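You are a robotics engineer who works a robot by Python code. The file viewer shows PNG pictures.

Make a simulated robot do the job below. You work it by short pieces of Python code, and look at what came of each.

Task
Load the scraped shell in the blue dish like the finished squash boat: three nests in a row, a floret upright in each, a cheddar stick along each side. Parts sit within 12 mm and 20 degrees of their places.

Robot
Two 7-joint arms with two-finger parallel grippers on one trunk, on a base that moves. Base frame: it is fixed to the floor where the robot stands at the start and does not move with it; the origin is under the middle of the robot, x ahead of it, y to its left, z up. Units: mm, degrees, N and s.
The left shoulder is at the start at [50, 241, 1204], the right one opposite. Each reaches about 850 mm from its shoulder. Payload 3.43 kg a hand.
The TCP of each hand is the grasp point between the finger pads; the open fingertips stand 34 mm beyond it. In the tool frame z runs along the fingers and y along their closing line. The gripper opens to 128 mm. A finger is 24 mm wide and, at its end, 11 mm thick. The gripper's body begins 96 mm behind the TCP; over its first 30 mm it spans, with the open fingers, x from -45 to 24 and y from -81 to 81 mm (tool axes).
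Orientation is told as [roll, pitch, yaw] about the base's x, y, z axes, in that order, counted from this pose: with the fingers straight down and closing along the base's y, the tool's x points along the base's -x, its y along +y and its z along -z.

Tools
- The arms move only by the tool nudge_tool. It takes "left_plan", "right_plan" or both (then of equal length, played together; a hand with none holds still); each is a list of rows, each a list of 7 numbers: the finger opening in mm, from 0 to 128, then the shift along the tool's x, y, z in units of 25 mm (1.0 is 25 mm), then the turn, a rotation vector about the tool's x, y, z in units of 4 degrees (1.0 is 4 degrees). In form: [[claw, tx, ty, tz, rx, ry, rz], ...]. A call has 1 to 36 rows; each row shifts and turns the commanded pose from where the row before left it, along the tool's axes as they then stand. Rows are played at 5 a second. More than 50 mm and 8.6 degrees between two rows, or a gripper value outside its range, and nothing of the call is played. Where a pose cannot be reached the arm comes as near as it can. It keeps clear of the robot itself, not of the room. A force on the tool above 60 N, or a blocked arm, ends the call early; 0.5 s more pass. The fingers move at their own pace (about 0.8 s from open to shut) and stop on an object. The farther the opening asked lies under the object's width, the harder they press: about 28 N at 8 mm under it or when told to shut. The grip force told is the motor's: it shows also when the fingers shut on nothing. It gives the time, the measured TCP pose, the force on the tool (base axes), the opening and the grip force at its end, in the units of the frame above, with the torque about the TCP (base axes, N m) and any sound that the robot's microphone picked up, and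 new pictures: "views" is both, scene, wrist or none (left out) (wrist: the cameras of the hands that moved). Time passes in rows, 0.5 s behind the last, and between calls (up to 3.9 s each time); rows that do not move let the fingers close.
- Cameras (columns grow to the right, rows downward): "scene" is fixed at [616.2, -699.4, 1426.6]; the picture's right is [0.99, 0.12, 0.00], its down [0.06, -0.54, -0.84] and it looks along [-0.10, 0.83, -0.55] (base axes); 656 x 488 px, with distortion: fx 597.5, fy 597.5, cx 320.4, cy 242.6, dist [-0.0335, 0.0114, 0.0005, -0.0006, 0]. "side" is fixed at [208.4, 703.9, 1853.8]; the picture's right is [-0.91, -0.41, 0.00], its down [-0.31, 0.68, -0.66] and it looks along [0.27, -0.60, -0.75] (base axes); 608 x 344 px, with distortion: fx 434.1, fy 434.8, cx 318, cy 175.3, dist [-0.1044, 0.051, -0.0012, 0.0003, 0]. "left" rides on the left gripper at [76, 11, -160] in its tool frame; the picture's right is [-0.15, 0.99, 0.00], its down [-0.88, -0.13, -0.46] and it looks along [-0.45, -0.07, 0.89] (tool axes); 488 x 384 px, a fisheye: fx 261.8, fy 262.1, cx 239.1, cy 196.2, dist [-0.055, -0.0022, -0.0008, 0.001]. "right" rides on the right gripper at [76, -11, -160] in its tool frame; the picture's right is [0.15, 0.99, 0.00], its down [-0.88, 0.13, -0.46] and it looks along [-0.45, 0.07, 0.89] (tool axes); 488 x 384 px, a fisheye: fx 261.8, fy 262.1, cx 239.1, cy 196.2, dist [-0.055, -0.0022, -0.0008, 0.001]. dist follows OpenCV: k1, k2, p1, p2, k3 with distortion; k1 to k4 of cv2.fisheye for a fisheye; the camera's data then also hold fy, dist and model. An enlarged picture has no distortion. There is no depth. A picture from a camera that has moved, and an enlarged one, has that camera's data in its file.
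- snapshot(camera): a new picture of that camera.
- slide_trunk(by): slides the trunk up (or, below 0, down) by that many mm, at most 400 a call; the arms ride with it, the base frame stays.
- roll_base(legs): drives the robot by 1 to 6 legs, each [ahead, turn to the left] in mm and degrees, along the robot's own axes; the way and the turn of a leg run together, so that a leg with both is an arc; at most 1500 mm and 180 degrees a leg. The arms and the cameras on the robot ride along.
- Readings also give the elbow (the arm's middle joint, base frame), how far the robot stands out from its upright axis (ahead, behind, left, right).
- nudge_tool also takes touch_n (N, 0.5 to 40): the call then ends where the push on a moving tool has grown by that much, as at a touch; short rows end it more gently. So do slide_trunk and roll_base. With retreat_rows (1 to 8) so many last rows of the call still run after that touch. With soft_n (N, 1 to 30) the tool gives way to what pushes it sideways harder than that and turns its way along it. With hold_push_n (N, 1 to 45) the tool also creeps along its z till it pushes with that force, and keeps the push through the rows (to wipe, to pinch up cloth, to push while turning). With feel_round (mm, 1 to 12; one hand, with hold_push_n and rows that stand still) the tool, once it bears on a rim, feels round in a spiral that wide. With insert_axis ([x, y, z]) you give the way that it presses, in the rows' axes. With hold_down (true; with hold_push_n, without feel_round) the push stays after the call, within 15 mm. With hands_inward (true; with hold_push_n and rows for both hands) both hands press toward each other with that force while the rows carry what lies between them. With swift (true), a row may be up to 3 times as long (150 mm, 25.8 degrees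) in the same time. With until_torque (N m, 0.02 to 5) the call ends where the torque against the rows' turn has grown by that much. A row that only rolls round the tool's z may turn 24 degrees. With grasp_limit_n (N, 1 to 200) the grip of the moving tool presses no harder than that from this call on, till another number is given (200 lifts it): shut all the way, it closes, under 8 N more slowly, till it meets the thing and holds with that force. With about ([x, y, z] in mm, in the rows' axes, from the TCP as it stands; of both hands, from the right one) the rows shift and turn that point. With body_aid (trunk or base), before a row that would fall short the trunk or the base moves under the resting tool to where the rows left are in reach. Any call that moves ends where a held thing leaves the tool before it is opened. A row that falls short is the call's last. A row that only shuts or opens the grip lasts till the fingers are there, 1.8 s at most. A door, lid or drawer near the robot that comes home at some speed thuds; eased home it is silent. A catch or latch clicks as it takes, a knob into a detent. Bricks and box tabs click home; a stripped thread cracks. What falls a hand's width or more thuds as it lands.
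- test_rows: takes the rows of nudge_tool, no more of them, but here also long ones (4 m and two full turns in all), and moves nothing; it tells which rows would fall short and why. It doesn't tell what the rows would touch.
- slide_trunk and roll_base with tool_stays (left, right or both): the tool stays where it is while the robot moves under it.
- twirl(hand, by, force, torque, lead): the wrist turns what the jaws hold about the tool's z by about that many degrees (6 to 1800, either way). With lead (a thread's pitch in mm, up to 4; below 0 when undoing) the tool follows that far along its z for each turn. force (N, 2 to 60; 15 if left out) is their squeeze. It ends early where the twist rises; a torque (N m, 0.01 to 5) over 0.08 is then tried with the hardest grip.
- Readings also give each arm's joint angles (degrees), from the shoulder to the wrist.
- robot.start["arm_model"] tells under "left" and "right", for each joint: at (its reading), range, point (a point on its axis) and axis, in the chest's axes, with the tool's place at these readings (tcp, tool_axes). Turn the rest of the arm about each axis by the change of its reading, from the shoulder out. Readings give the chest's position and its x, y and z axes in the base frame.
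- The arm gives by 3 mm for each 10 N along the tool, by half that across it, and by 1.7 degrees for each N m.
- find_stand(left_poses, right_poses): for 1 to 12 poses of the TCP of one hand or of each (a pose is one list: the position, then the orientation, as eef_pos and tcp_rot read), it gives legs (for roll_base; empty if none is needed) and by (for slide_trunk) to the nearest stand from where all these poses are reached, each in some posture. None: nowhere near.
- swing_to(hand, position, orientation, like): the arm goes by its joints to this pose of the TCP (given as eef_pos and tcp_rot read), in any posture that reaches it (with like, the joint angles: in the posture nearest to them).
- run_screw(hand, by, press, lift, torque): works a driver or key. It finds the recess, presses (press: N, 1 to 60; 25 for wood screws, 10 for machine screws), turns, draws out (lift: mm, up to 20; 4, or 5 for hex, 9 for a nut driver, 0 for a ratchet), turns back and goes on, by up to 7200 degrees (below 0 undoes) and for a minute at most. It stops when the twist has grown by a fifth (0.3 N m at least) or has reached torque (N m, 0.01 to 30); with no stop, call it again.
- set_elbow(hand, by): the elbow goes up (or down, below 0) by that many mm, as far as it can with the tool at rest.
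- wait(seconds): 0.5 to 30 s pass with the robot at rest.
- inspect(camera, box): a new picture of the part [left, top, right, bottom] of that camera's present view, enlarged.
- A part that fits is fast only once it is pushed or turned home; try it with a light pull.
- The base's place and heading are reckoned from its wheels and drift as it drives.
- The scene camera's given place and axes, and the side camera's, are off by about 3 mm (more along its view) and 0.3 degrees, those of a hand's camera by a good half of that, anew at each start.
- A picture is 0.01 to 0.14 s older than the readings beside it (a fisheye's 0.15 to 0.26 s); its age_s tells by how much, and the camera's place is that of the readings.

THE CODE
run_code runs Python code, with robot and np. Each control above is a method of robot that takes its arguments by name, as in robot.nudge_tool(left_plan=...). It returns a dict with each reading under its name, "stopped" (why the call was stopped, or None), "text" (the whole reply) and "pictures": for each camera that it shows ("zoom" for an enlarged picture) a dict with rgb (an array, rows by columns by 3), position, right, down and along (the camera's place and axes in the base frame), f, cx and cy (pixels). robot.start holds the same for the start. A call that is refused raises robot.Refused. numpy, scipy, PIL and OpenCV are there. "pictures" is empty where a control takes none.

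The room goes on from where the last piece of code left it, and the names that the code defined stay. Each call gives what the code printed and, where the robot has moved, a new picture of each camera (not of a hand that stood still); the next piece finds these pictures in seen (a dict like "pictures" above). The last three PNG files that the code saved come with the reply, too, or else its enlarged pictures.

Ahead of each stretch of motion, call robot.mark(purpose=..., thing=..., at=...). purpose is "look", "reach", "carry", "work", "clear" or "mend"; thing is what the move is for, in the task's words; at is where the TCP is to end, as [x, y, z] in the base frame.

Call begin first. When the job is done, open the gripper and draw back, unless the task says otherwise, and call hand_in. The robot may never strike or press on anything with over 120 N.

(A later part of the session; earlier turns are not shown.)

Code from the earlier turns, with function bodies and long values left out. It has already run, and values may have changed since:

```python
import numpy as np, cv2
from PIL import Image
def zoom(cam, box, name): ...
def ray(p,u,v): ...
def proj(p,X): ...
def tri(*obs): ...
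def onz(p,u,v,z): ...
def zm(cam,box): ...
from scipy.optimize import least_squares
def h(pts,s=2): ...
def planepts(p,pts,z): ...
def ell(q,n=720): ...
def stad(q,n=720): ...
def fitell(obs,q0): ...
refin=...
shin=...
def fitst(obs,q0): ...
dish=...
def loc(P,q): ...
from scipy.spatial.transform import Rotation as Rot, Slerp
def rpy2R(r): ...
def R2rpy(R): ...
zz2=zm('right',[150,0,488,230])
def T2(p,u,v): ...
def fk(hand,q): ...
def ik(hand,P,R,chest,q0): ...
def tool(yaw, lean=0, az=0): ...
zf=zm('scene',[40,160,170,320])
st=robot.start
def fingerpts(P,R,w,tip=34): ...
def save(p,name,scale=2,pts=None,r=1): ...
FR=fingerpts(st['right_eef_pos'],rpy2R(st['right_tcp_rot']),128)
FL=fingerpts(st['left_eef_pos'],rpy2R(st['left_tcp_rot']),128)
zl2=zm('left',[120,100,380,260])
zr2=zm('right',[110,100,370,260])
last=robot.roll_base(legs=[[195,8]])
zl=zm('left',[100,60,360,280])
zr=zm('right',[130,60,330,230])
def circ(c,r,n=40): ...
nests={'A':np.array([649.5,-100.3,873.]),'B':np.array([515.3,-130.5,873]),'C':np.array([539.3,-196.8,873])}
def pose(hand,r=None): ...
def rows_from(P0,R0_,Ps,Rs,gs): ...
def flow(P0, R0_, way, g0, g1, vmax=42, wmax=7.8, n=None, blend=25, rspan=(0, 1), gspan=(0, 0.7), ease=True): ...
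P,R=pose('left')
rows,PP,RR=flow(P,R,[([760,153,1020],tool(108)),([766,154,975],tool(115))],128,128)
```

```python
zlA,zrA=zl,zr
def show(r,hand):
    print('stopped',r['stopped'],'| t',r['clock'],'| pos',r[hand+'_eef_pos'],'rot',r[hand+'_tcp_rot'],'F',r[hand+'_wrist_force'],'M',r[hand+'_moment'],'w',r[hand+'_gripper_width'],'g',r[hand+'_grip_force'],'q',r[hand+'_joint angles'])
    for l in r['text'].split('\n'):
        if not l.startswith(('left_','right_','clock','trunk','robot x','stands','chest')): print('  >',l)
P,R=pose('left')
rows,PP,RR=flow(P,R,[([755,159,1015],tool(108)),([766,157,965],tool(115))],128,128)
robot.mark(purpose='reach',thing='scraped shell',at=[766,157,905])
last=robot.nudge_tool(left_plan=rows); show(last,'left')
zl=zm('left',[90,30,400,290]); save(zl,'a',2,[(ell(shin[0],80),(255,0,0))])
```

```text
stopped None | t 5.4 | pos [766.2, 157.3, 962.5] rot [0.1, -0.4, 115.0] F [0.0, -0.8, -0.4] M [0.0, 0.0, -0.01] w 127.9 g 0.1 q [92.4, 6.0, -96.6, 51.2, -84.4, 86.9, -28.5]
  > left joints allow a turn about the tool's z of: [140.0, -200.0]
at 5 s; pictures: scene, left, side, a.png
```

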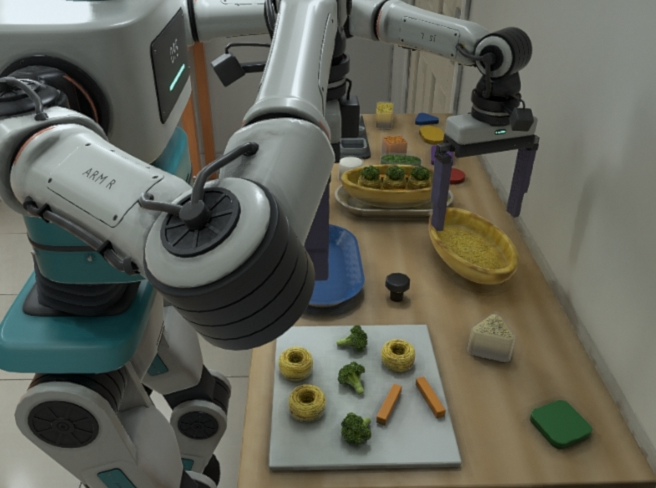

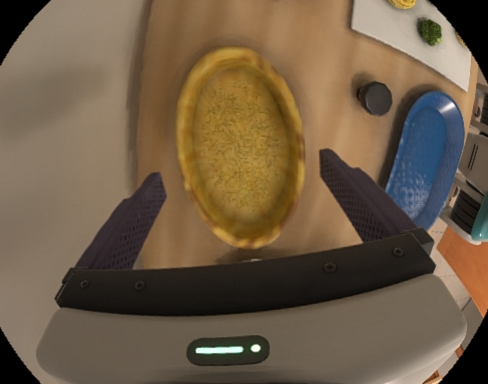

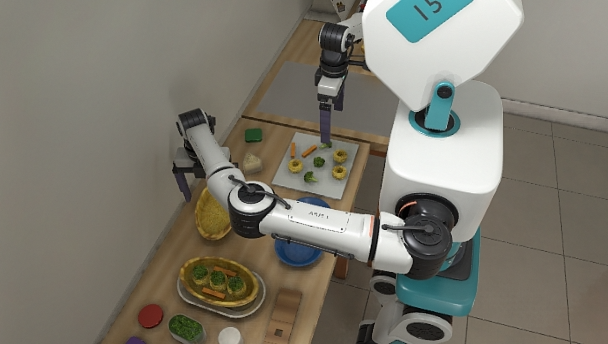

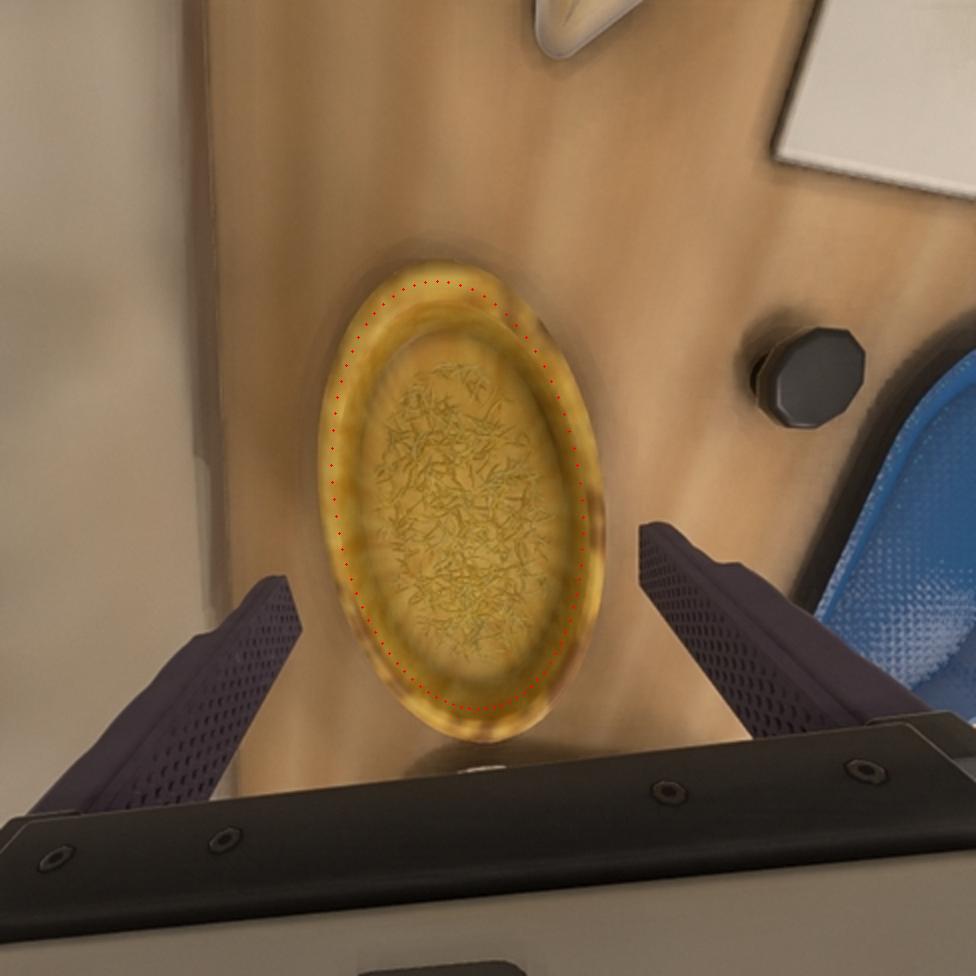

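```python
def calib(p,P,R,obs):
    def res(x):
        q=dict(p); q['position']=p['position']+R@np.array([x[0],x[1],x[2]])
        X=np.array([P+R@np.array([a*x[4],b*x[3],34]) for a,b,_,_ in obs])
        return np.r_[(proj(q,X)-np.array(h([(o[2],o[3]) for o in obs]))).ravel(),x[2]*1.0,(x[3]-64)*0.3,(x[4]-12)*0.3]
    s=least_squares(res,[0,0,0,64,12]); return s.x,s.fun
cl=calib(zl2,np.array(st['left_eef_pos']),rpy2R(st['left_tcp_rot']),[(1,-1,176,476),(-1,-1,202,553),(1,1,704,402),(-1,1,704,484)])
cr=calib(zr2,np.array(st['right_eef_pos']),rpy2R(st['right_tcp_rot']),[(1,-1,219,383),(-1,-1,219,478),(1,1,751,461),(-1,1,726,543)])
print(cl,cr)
P,R=pose('left')
print(calib(zl,P,R,[(1,-1,285,576),(-1,-1,302,627),(1,1,640,526),(-1,1,640,582)]))
COR={'left':cl[0][:3],'right':cr[0][:3]}
def hz(hand,box,r=None):
    p=dict(zm(hand,box)); P,R=pose(hand,r); p['position']=p['position']+R@COR[hand]; return p
zlc=dict(zl); zlc['position']=zl['position']+R@COR['left']
out=h([(440,260),(400,272),(360,310),(332,375),(319,460),(322,530),(338,605),(372,675),(420,723),(485,742),(540,720),(580,660),(602,580),(604,510),(590,430),(560,355),(520,297),(480,268)])
for z in (887,890,893,896):
    Pp=planepts(zlc,out,z); e=cv2.fitEllipse(Pp[:,:2].astype(np.float32)); print(z,np.round(e[0],1),np.round(e[1],1),round(e[2],1))
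```

```text
(array([ 1.7, -1.5,  0. , 65.6, 10.9]), array([ 0.5, -0.2, -0.6, -0.5,  0.1,  0. , -0. ,  0.6,  0. ,  0.5, -0.3])) (array([-1.6,  0.5,  0. , 65. , 11.8]), array([ 0. ,  0.8, -0. , -0.6,  0.4, -0.7, -0.4,  0.6,  0. ,  0.3, -0.1]))
(array([ 3.2, -1.2,  0. , 65.7, 10.9]), array([ 0.3, -0.2, -0.2,  0. ,  0. ,  0.1, -0. ,  0.1,  0. ,  0.5, -0.3]))
887 [763.8 162.5] [123.8 217.6] 22.8
890 [764.1 161.5] [122.2 214.9] 22.8
893 [764.4 160.5] [120.6 212.1] 22.8
896 [764.8 159.5] [119.  209.3] 22.8
at 5 s; pictures: none, as the robot has not moved
```

```python
P,R=pose('left')
rows,PP,RR=flow(P,R,[([765,159,909],tool(113.8))],128,128,vmax=20)
rows+=[[100,0,0,0,0,0,0]]*2
robot.mark(purpose='reach',thing='scraped shell',at=[765,159,909])
last=robot.nudge_tool(left_plan=rows,grasp_limit_n=22); show(last,'left')
```

```text
stopped None | t 8.0 | pos [764.1, 159.1, 910.8] rot [-0.4, 0.4, 113.8] F [-0.7, -0.5, 0.5] M [0.0, -0.03, -0.02] w 104.7 g 15.7 q [87.6, 6.5, -98.2, 51.8, -86.8, 81.4, -29.4]
  > left joints allow a turn about the tool's z of: [140.0, -200.0]
at 8 s; pictures: scene, left, side
```

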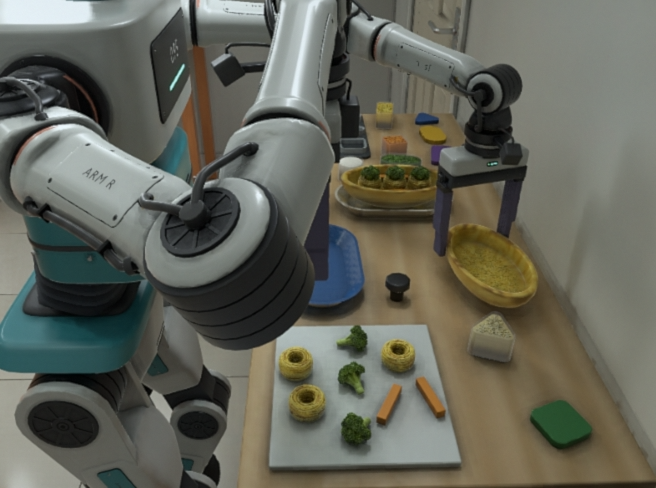

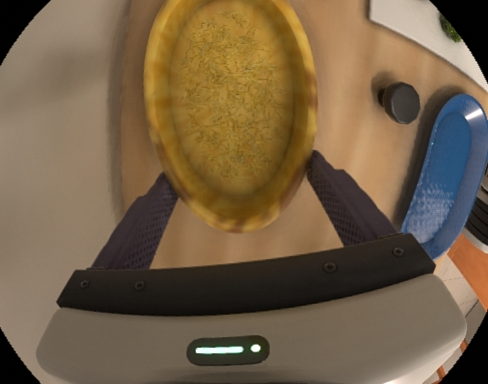

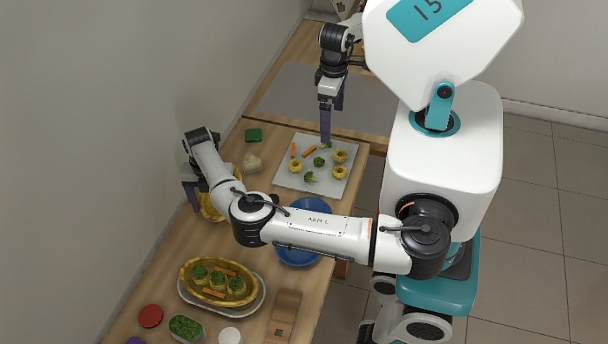

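```python
a1=zm('scene',[415,190,585,370]); save(a1,'a',2)
zl=hz('left',[60,0,420,300]); save(zl,'b',2)
print(last['text'])
```

```text
clock: 8.0
left_eef_pos: [764.1, 159.1, 910.8]
left_tcp_rot: [-0.4, 0.4, 113.8]
left_wrist_force: [-0.7, -0.5, 0.5]
left_mean force: [-0.39, -0.53, -0.15]
left_moment: [0.0, -0.03, -0.02]
left_gripper_width: 104.7
left_grip_force: 15.7
left_joint angles: [87.6, 6.5, -98.2, 51.8, -86.8, 81.4, -29.4]
left_elbow: [515.4, 322.2, 1189.5]
right_eef_pos: [540.7, -122.2, 1083.8]
right_tcp_rot: [-0.1, -0.1, 8.3]
right_wrist_force: [-0.3, -0.7, -0.2]
right_mean force: [-0.09, 0.5, -0.08]
right_moment: [0.01, -0.02, 0.02]
right_gripper_width: 127.9
right_grip_force: 0.0
right_joint angles: [90.5, 48.9, -64.8, 128.5, -73.1, 109.5, -97.4]
right_elbow: [524.0, -401.1, 1217.5]
left joints allow a turn about the tool's z of: [140.0, -200.0]
trunk travel left (down, up): [-375.0, 26.0]
robot x, y, heading: [196.1, 16.3, 8.2]
stands out: [655.0, 280.0, 324.0, 531.0]
chest position: [194.7, 14.0, 1203.1]
chest axes: [[0.9892, 0.1464, 0.0], [-0.1464, 0.9892, 0.0], [0.0, 0.0, 1.0]]
at 8 s; pictures: a.png, b.png
```

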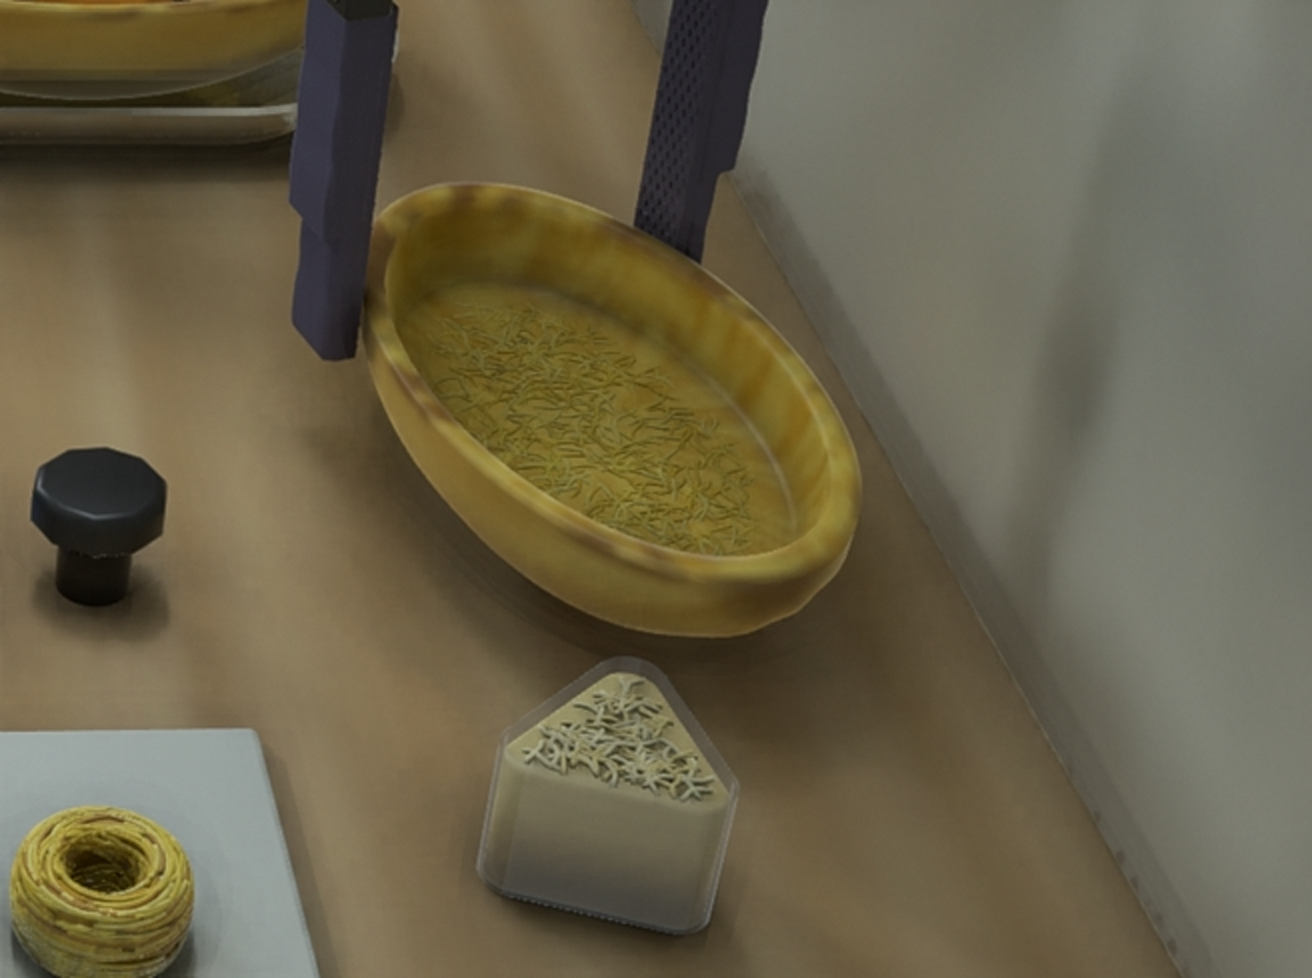

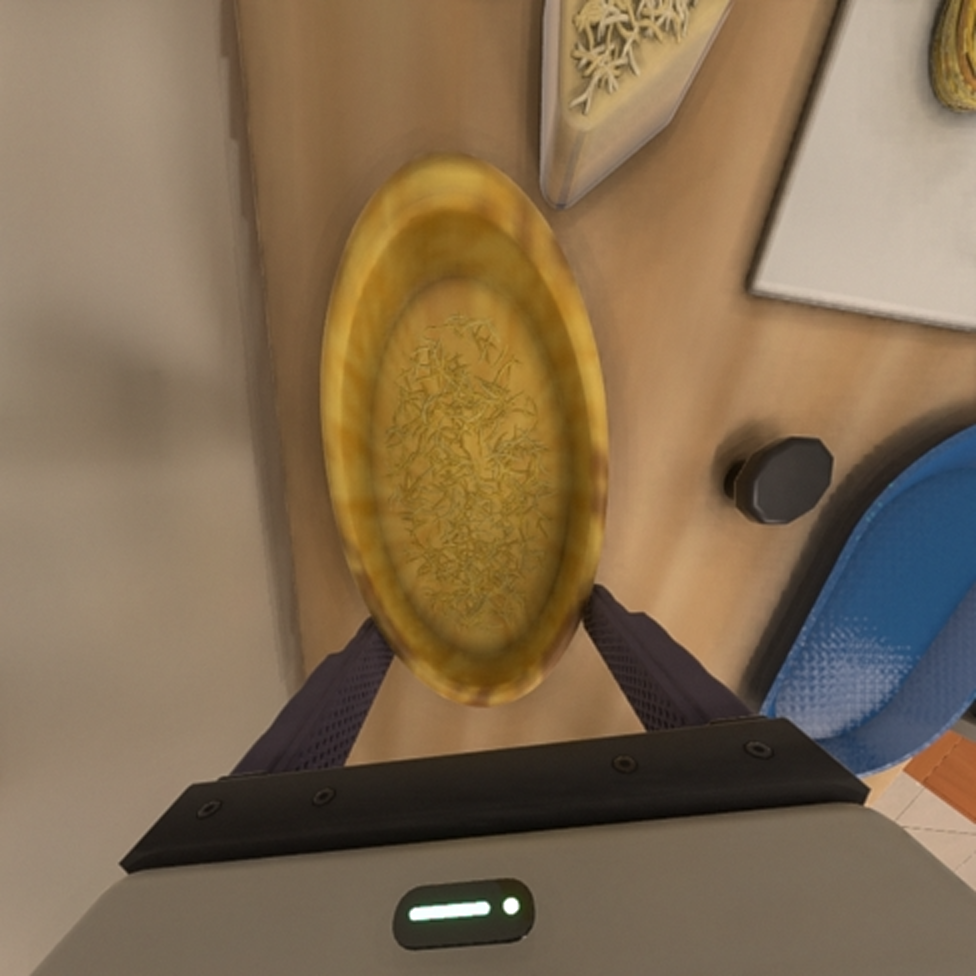

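```python
out=h([(445,153),(400,168),(360,215),(333,290),(321,390),(328,480),(350,565),(430,685),(485,706),(535,686),(570,635),(600,550),(608,460),(598,360),(570,265),(535,203),(490,165)])
P,R=pose('left')
for z in (890,893,896,899):
    Pp=planepts(zl,out,z); e=cv2.fitEllipse(Pp[:,:2].astype(np.float32)); print(z,np.round(e[0],1),np.round(e[1],1),round(e[2],1), R.T@(np.array([*e[0],z])-P))
inn=h([(388,290),(400,240),(440,205),(490,198),(560,212),(650,258),(740,330),(800,405),(830,480),(815,528),(770,553),(710,558),(640,540),(560,500),(480,440),(420,370)])
for z in (890,893,896):
    Pp=planepts(a1,inn,z); e=cv2.fitEllipse(Pp[:,:2].astype(np.float32)); print('scene',z,np.round(e[0],1),np.round(e[1],1),round(e[2],1))
save(a1,'a',2,[(fingerpts(P,R,104.7),(255,0,0))],2)
```

```text
890 [788.9 102.7] [122.8 215.7] 19.8 [61.5  0.2 21.2]
893 [788.9 102.4] [120.7 212.1] 19.8 [61.8  0.3 18.2]
896 [788.8 102.1] [118.7 208.5] 19.8 [62.1  0.5 15.2]
899 [788.8 101.7] [116.7 204.9] 19.8 [62.4  0.6 12.2]
scene 890 [790.5 107.1] [102.4 189.4] 20.0
scene 893 [789.5 102.6] [101.9 188.4] 20.0
scene 896 [788.6  98.1] [101.3 187.3] 20.0
at 8 s; pictures: a.png
```

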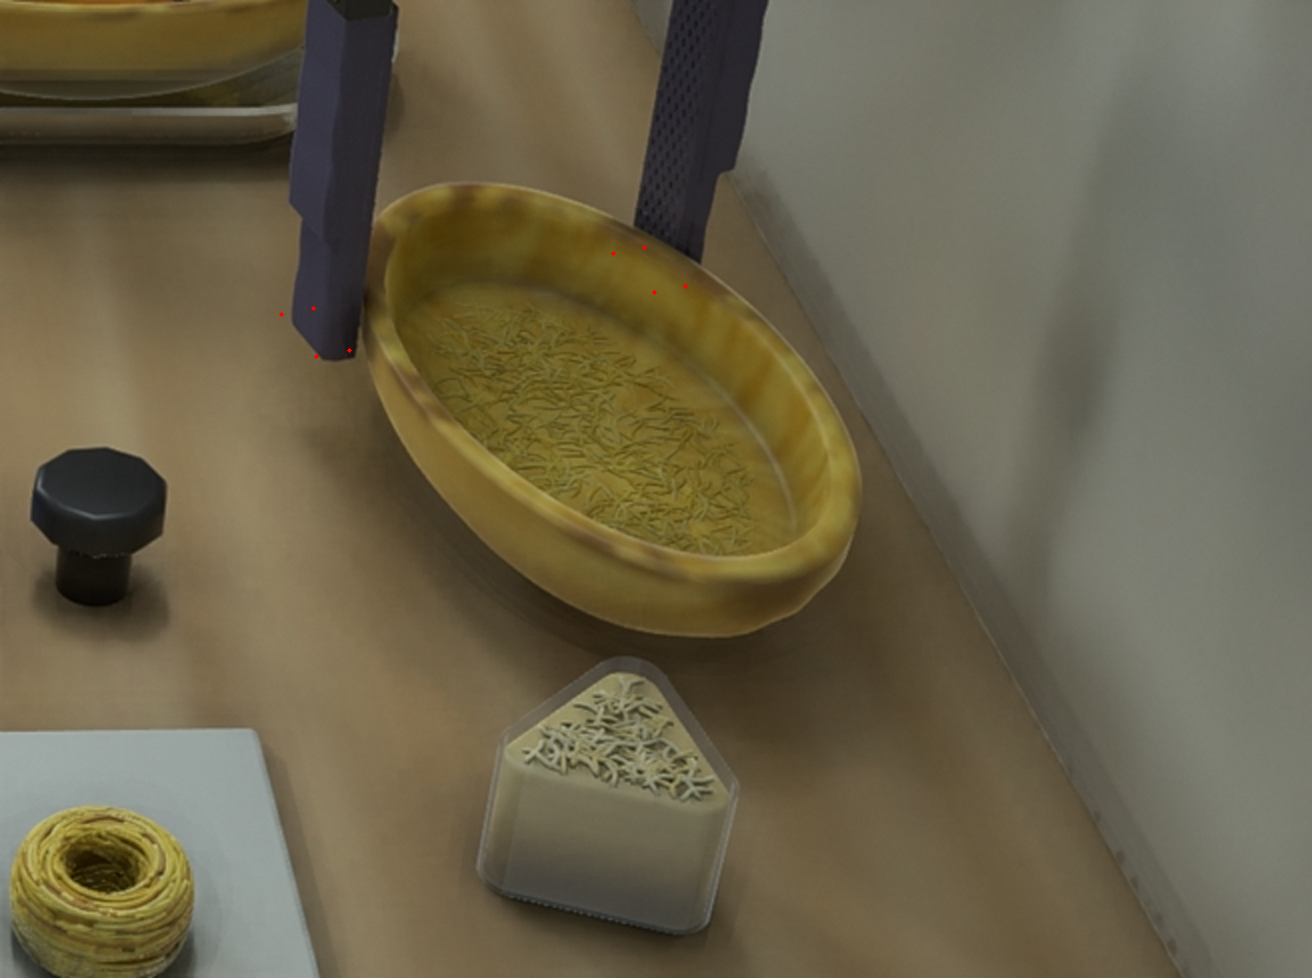

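```python
def apply(P,R,rows):
    for r in rows:
        P=P+R@np.array(r[1:4])*25; R=R@Rot.from_rotvec(np.radians(np.array(r[4:7])*4)).as_matrix()
    return P,R
CMD={'left':apply(np.array([766,157,965.]),tool(115),rows),'right':pose('right')}
print(CMD['left'][0],R2rpy(CMD['left'][1]))
def run(hand,rows,**kw):
    global last
    last=robot.nudge_tool(**{hand+'_plan':rows},**kw); show(last,hand)
    if last['stopped']: CMD[hand]=pose(hand)
    else: CMD[hand]=apply(*CMD[hand],rows)
    P,R=pose(hand); print('  cmd',CMD[hand][0],'err',P-CMD[hand][0],np.degrees(Rot.from_matrix(R@CMD[hand][1].T).as_rotvec()))
    return last
rows,PP,RR=flow(*CMD['left'],[([789,102,909],tool(110,13,110))],128,128,vmax=18)
rows=[[128,0,0,0,0,0,0]]+rows
print(robot.test_rows(left_plan=rows+flow(PP[-1],RR[-1],[([780,103,975],tool(110,13,110)),([521,108,975],tool(99.6,13,99.6)),([521,108,912],tool(99.6,13,99.6))],128,128)[0])['text'])
robot.mark(purpose='mend',thing='scraped shell',at=[789,102,909])
run('left',rows)
zl=hz('left',[60,0,420,300]); save(zl,'b',2)
```

```text
[765.  158.4 911.5] [ -0.1   0.4 113.8]
every row is in reach
stopped None | t 10.0 | pos [790.2, 102.4, 907.6] rot [-0.1, 12.9, 110.1] F [-0.1, 0.2, 0.3] M [0.02, -0.02, -0.01] w 127.8 g 0.0 q [84.3, 3.5, -92.9, 46.4, -84.3, 73.2, -36.7]
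  > left joints allow a turn about the tool's z of: [130.0, -210.0]
  cmd [789. 102. 909.] err [ 1.2  0.4 -1.4] [ 0.1 -0.1  0.1]
at 10 s; pictures: scene, left, side, b.png
```

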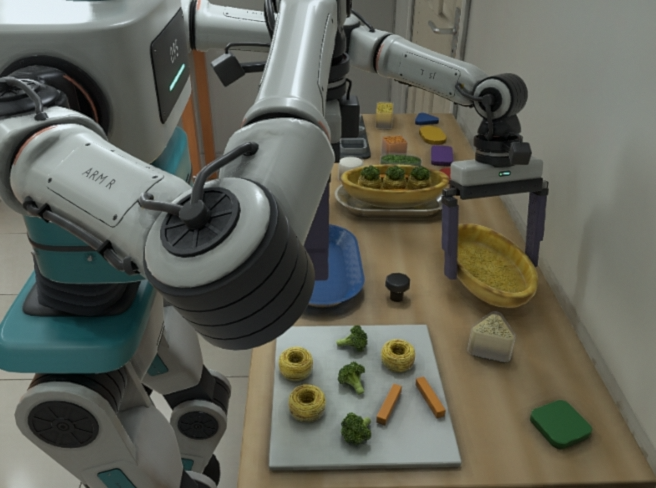

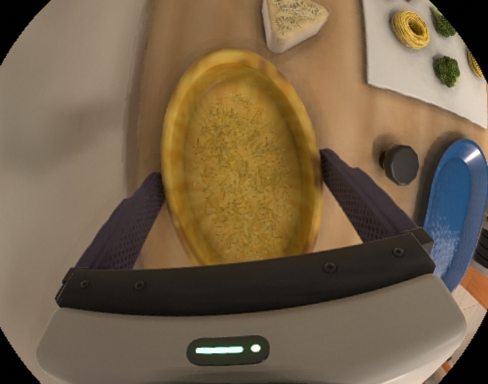

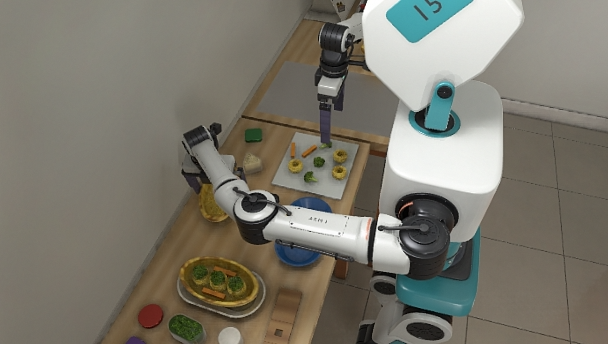

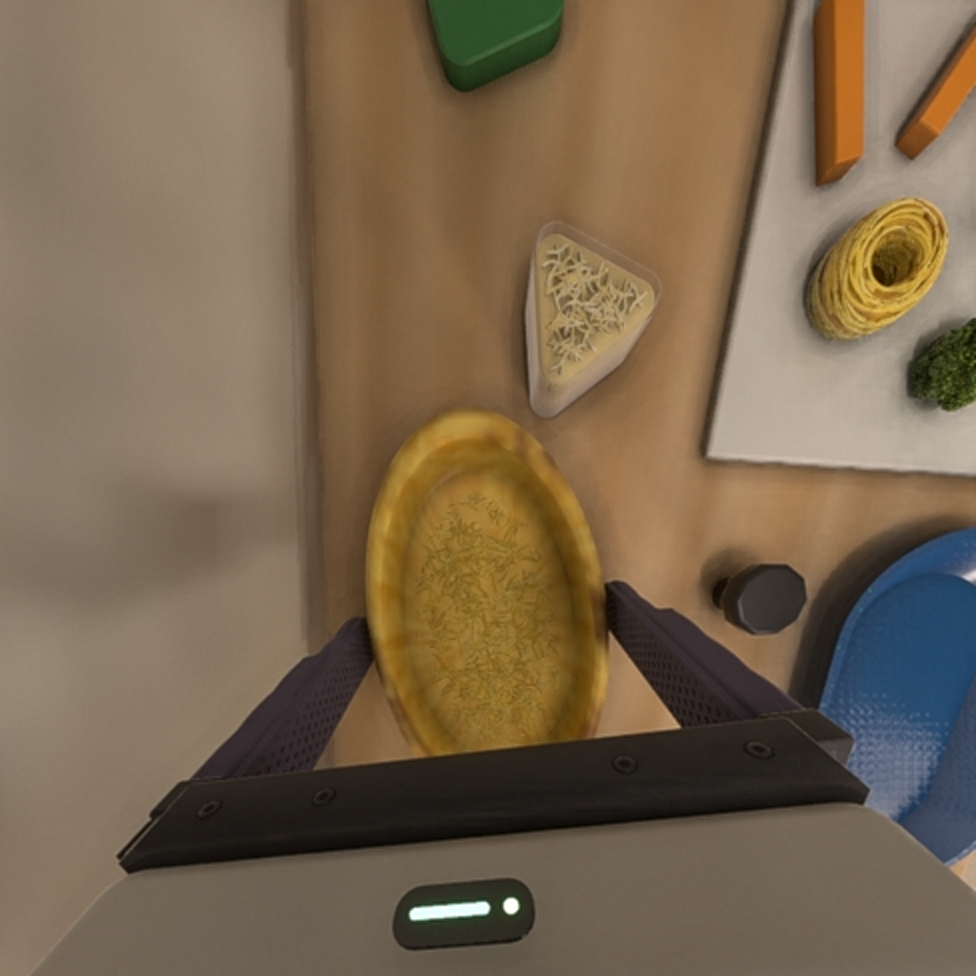

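```python
robot.mark(purpose='mend',thing='scraped shell',at=[789,102,909])
run('left',[[120,0,0,0,0,0,0],[116,0,0,0,0,0,0],[112,0,0,0,0,0,0]],grasp_limit_n=20)
zl=hz('left',[60,0,420,300]); save(zl,'b',2)
```

```text
stopped None | t 12.5 | pos [788.5, 102.0, 909.9] rot [0.0, 12.9, 110.1] F [1.2, 0.4, 2.1] M [0.07, -0.2, 0.06] w 119.5 g 17.0 q [84.3, 3.5, -92.8, 46.1, -84.2, 73.4, -36.9]
  > left joints allow a turn about the tool's z of: [130.0, -210.0]
  cmd [789. 102. 909.] err [-0.5  0.   0.9] [0.1 0.  0.1]
at 13 s; pictures: scene, left, side, b.png
```

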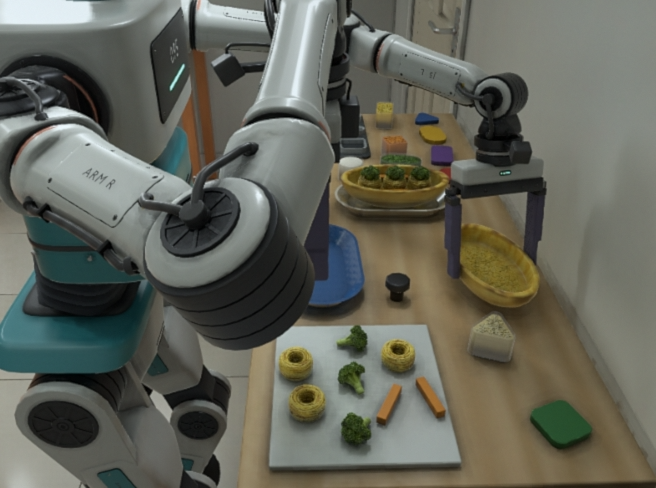

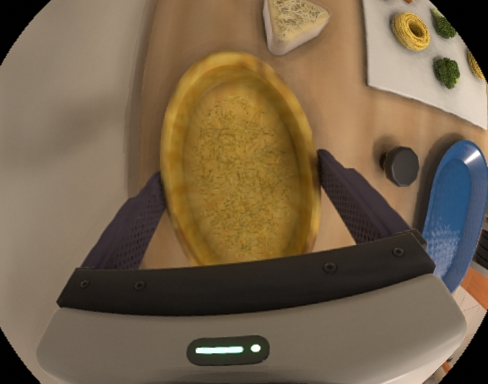

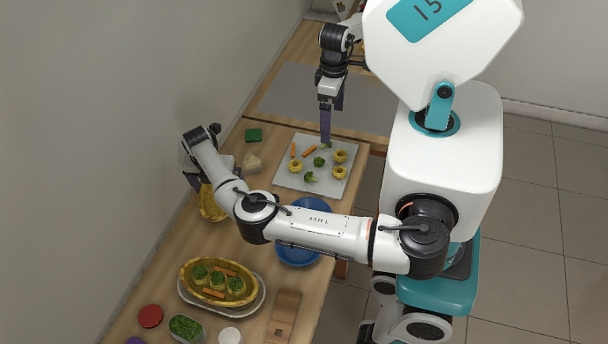

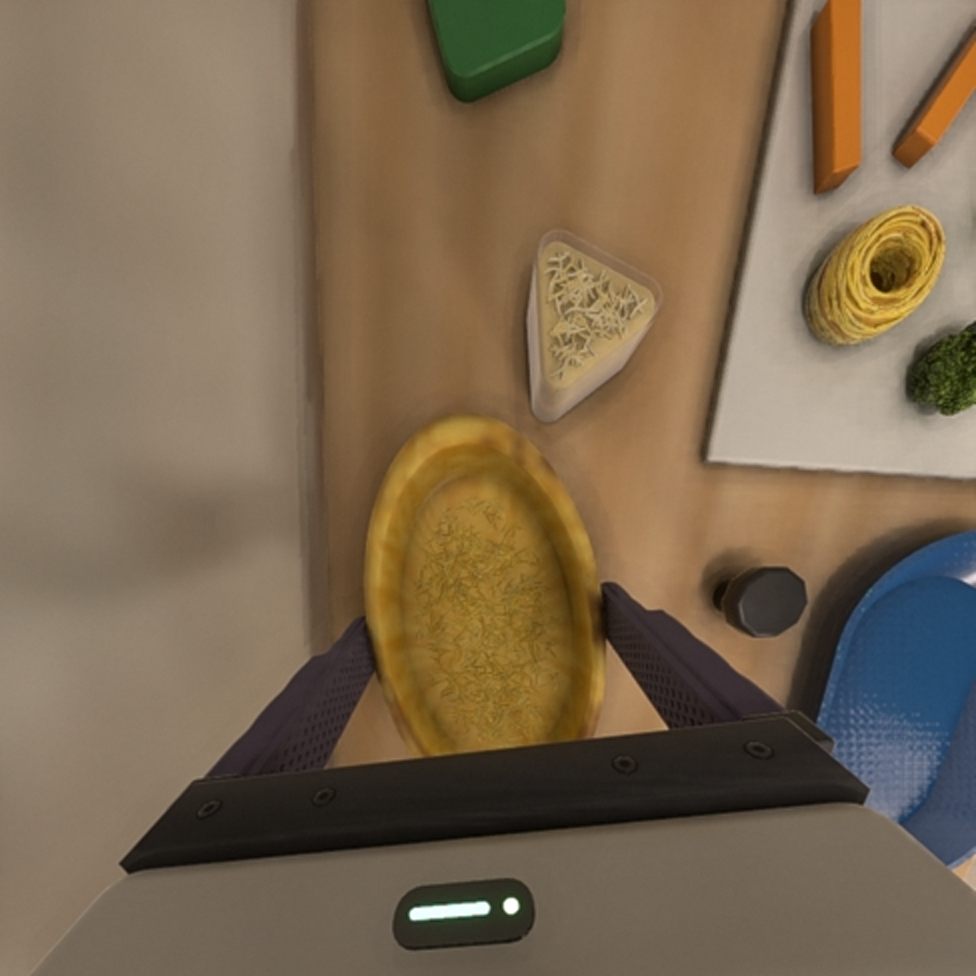

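```python
rows,PP,RR=flow(*CMD['left'],[([786,103,950],tool(110,13,110)),([745,106,978],tool(108,13,108)),([560,108,978],tool(101,13,101)),([520,107.5,948],tool(99.6,13,99.6))],112,112,vmax=30,blend=20)
print(len(rows))
robot.mark(purpose='carry',thing='scraped shell',at=[520,107.5,913])
run('left',rows)
zl=hz('left',[60,0,420,300]); save(zl,'b',2,[(stad(dish[0]+[-1,2,0,0,0,0],80),(255,0,0))])
a1=zm('scene',[260,170,400,320]); save(a1,'a',2)
```

```text
13
stopped None | t 15.5 | pos [517.8, 108.5, 947.0] rot [-0.1, 13.2, 99.5] F [-0.7, -0.4, -3.2] M [0.0, -0.02, -0.05] w 119.5 g 16.8 q [92.3, 34.1, -96.5, 125.0, -91.8, 71.5, 2.1]
  > left joints allow a turn about the tool's z of: [170.0, -170.0]
  cmd [520.  107.5 948. ] err [-2.2  1.  -1. ] [-0.2 -0.1 -0.1]
at 16 s; pictures: scene, left, side, b.png, a.png
```

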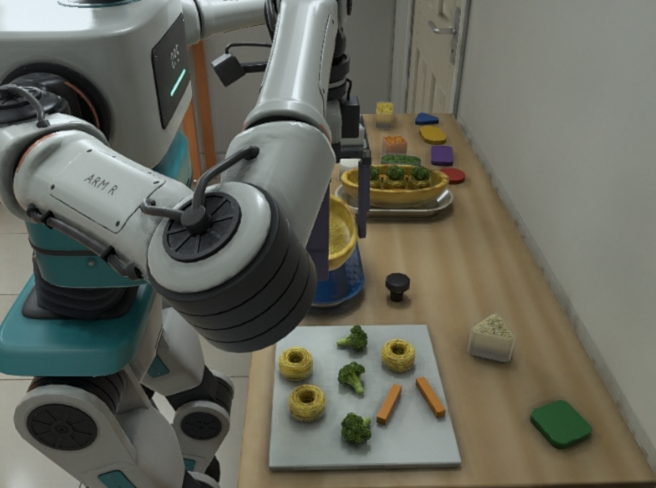

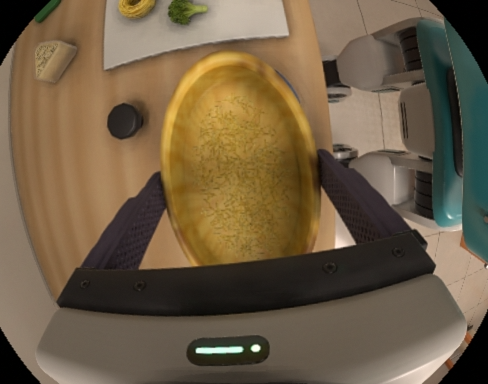

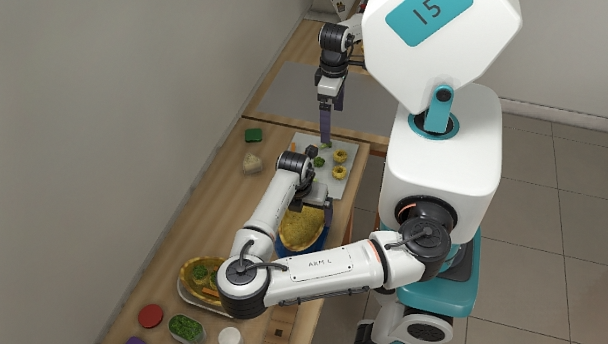

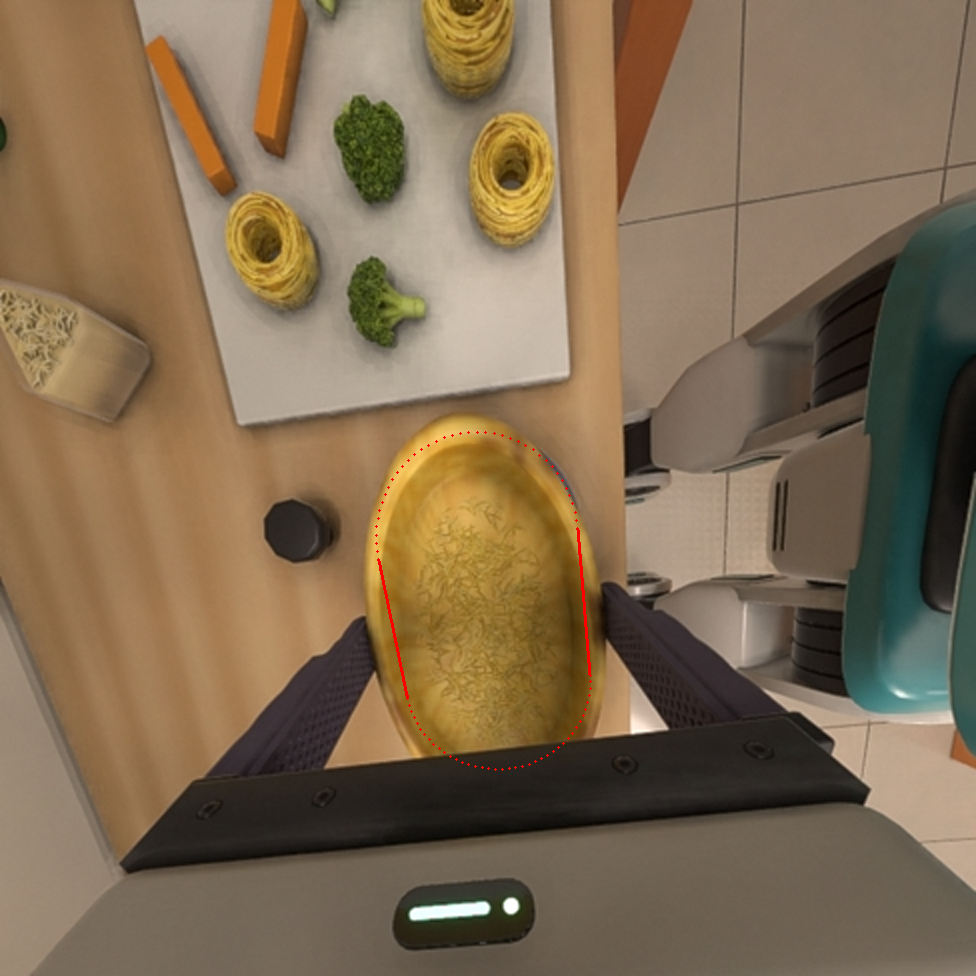

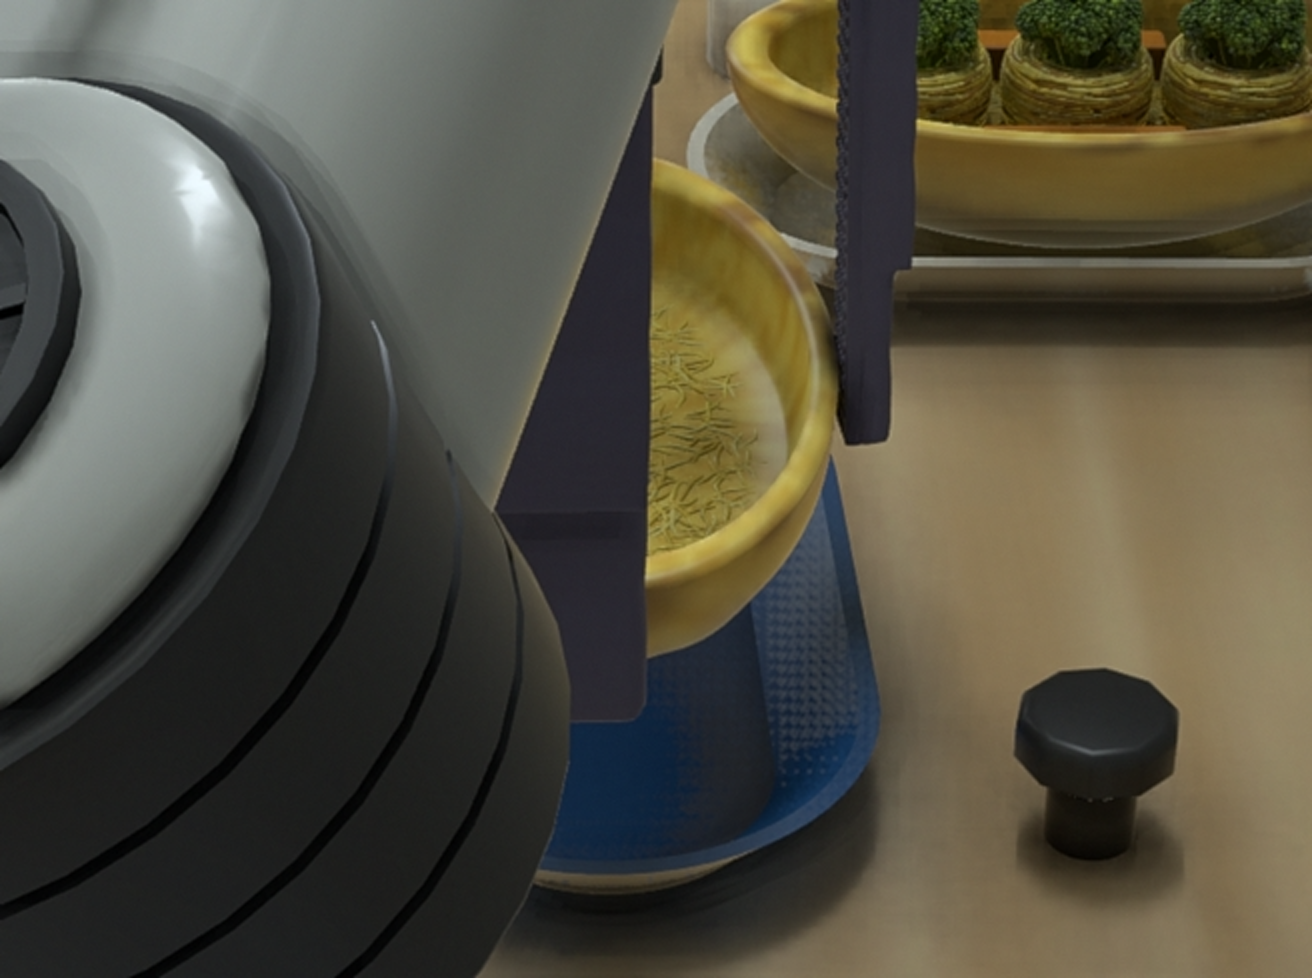

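```python
P0,Rc=CMD['left']
zs=[940,932,925,920,917,914.5,912,909.5,907]
rows=rows_from(P0,Rc,[np.array([520,107.5,z]) for z in zs],[Rc]*len(zs),[112]*len(zs))
robot.mark(purpose='carry',thing='scraped shell',at=[520,107.5,914])
run('left',rows,touch_n=3.5)
```

```text
stopped stopped in row 8 (left hand): the force on the tool changed by as much as was asked; the commanded pose now lies on the row's line, as far along as the tool got | t 17.8 | pos [518.3, 107.9, 915.7] rot [0.0, 13.1, 99.5] F [0.5, 0.0, -2.6] M [-0.03, 0.02, -0.01] w 119.5 g 17.1 q [88.6, 33.6, -99.2, 124.0, -97.0, 69.3, 2.1]
  > left joints allow a turn about the tool's z of: [170.0, -170.0]
  > stopped in row 8 (left hand): the force on the tool changed by as much as was asked; the commanded pose now lies on the row's line, as far along as the tool got
  cmd [518.3 107.9 915.7] err [0. 0. 0.] [0. 0. 0.]
at 18 s; pictures: scene, left, side
```

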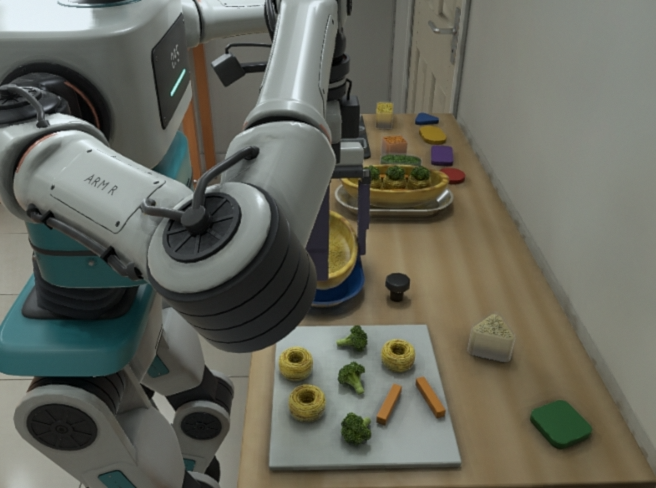

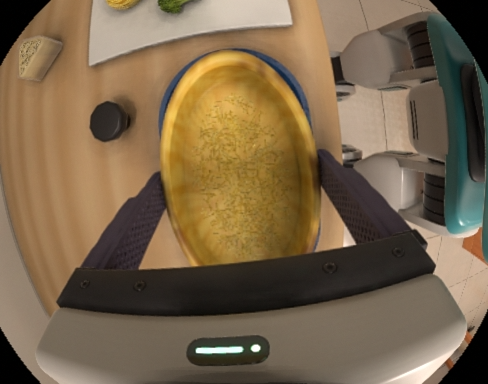

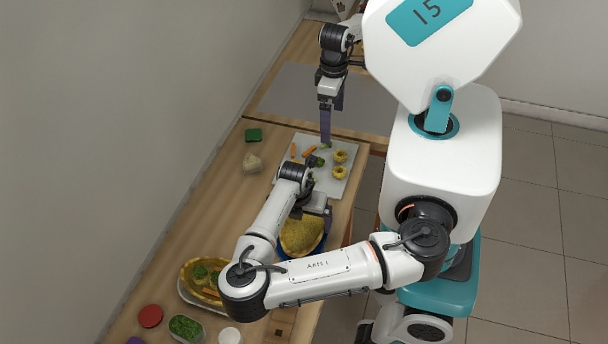

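```python
CMD['left']=(np.array([520,107.5,915.7]),tool(99.6,13,99.6))
def unit(a): return np.array([np.cos(np.radians(a)),np.sin(np.radians(a)),0])
OFF=np.array([0.5,3,0])
lrows=[[128,0,0,0,0,0,0]]*2+flow(*CMD['left'],[([520,107.5,965],tool(99.6,13,99.6)),([520,150,1010],tool(99.6,16,99.6)),([530,380,1045],tool(99.6,32,99.6))],128,128,vmax=32,blend=15)[0]
n=len(lrows)
tB=nests['B']+OFF-6*unit(99.6); tB[2]=945
rrows=flow(*CMD['right'],[(tB,tool(-80.4))],128,60,n=n)[0]
print(n,np.abs(np.array(rrows)).max(0),np.abs(np.array(lrows)).max(0))
t=robot.test_rows(left_plan=lrows,right_plan=rrows); print(t['text'])
```

```text
15 [124.1   0.1   0.1   0.4   0.    0.    1.6] [128.    1.    0.2   1.1   0.    0.5   0. ]
every row is in reach
at 18 s; pictures: scene, side
```

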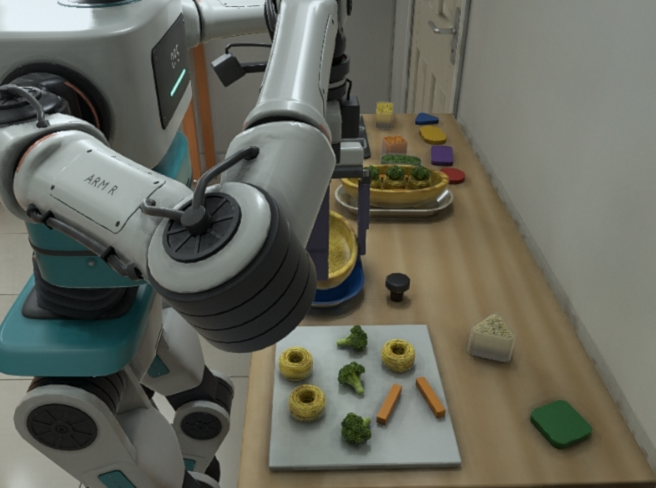

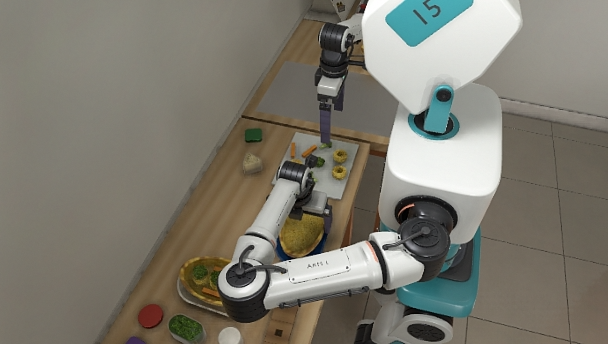

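```python
robot.mark(purpose='clear',thing='scraped shell',at=[530,380,1045])
run('left',lrows[1:])
rrows=flow(*CMD['right'],[(tB,tool(-80.4))],128,60)[0]
robot.mark(purpose='reach',thing='first nest',at=[float(tB[0]),float(tB[1]),892])
run('right',rrows,grasp_limit_n=8)
zr=hz('right',[140,60,340,260]); 
save(zr,'a',2,[(circ(c+OFF,9),(255,0,0)) for c in nests.values()]+[(circ(c+OFF-[0,0,12],23),(255,0,0)) for c in nests.values()],1)
sS=zm('side',[265,190,345,275]); save(sS,'b',2)
zS=zm('scene',[265,190,385,315]); save(zS,'c',2)
```

```text
stopped None | t 22.1 | pos [529.7, 380.4, 1044.8] rot [-0.1, 31.6, 99.5] F [0.2, -0.2, -0.4] M [0.0, 0.01, -0.01] w 127.9 g 0.0 q [91.0, 83.4, -81.8, 108.7, -58.8, 83.9, -62.6]
  > left joints allow a turn about the tool's z of: [110.0, -230.0]
  cmd [ 530.  380. 1045.] err [-0.3  0.4 -0.2] [ 0.4 -0.  -0. ]
stopped None | t 25.3 | pos [517.6, -134.5, 943.8] rot [0.0, 0.3, -80.6] F [-0.6, -0.6, -0.8] M [0.02, 0.03, 0.01] w 88.8 g 0.0 q [81.8, 56.9, -87.3, 138.6, -96.1, 90.3, -9.4]
  > right joints allow a turn about the tool's z of: [180.0, -160.0]
  cmd [ 516.8 -133.4  945. ] err [ 0.8 -1.1 -1.2] [ 0.3  0.  -0.2]
at 27 s; pictures: scene, right, left, side, a.png, b.png, c.png
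```

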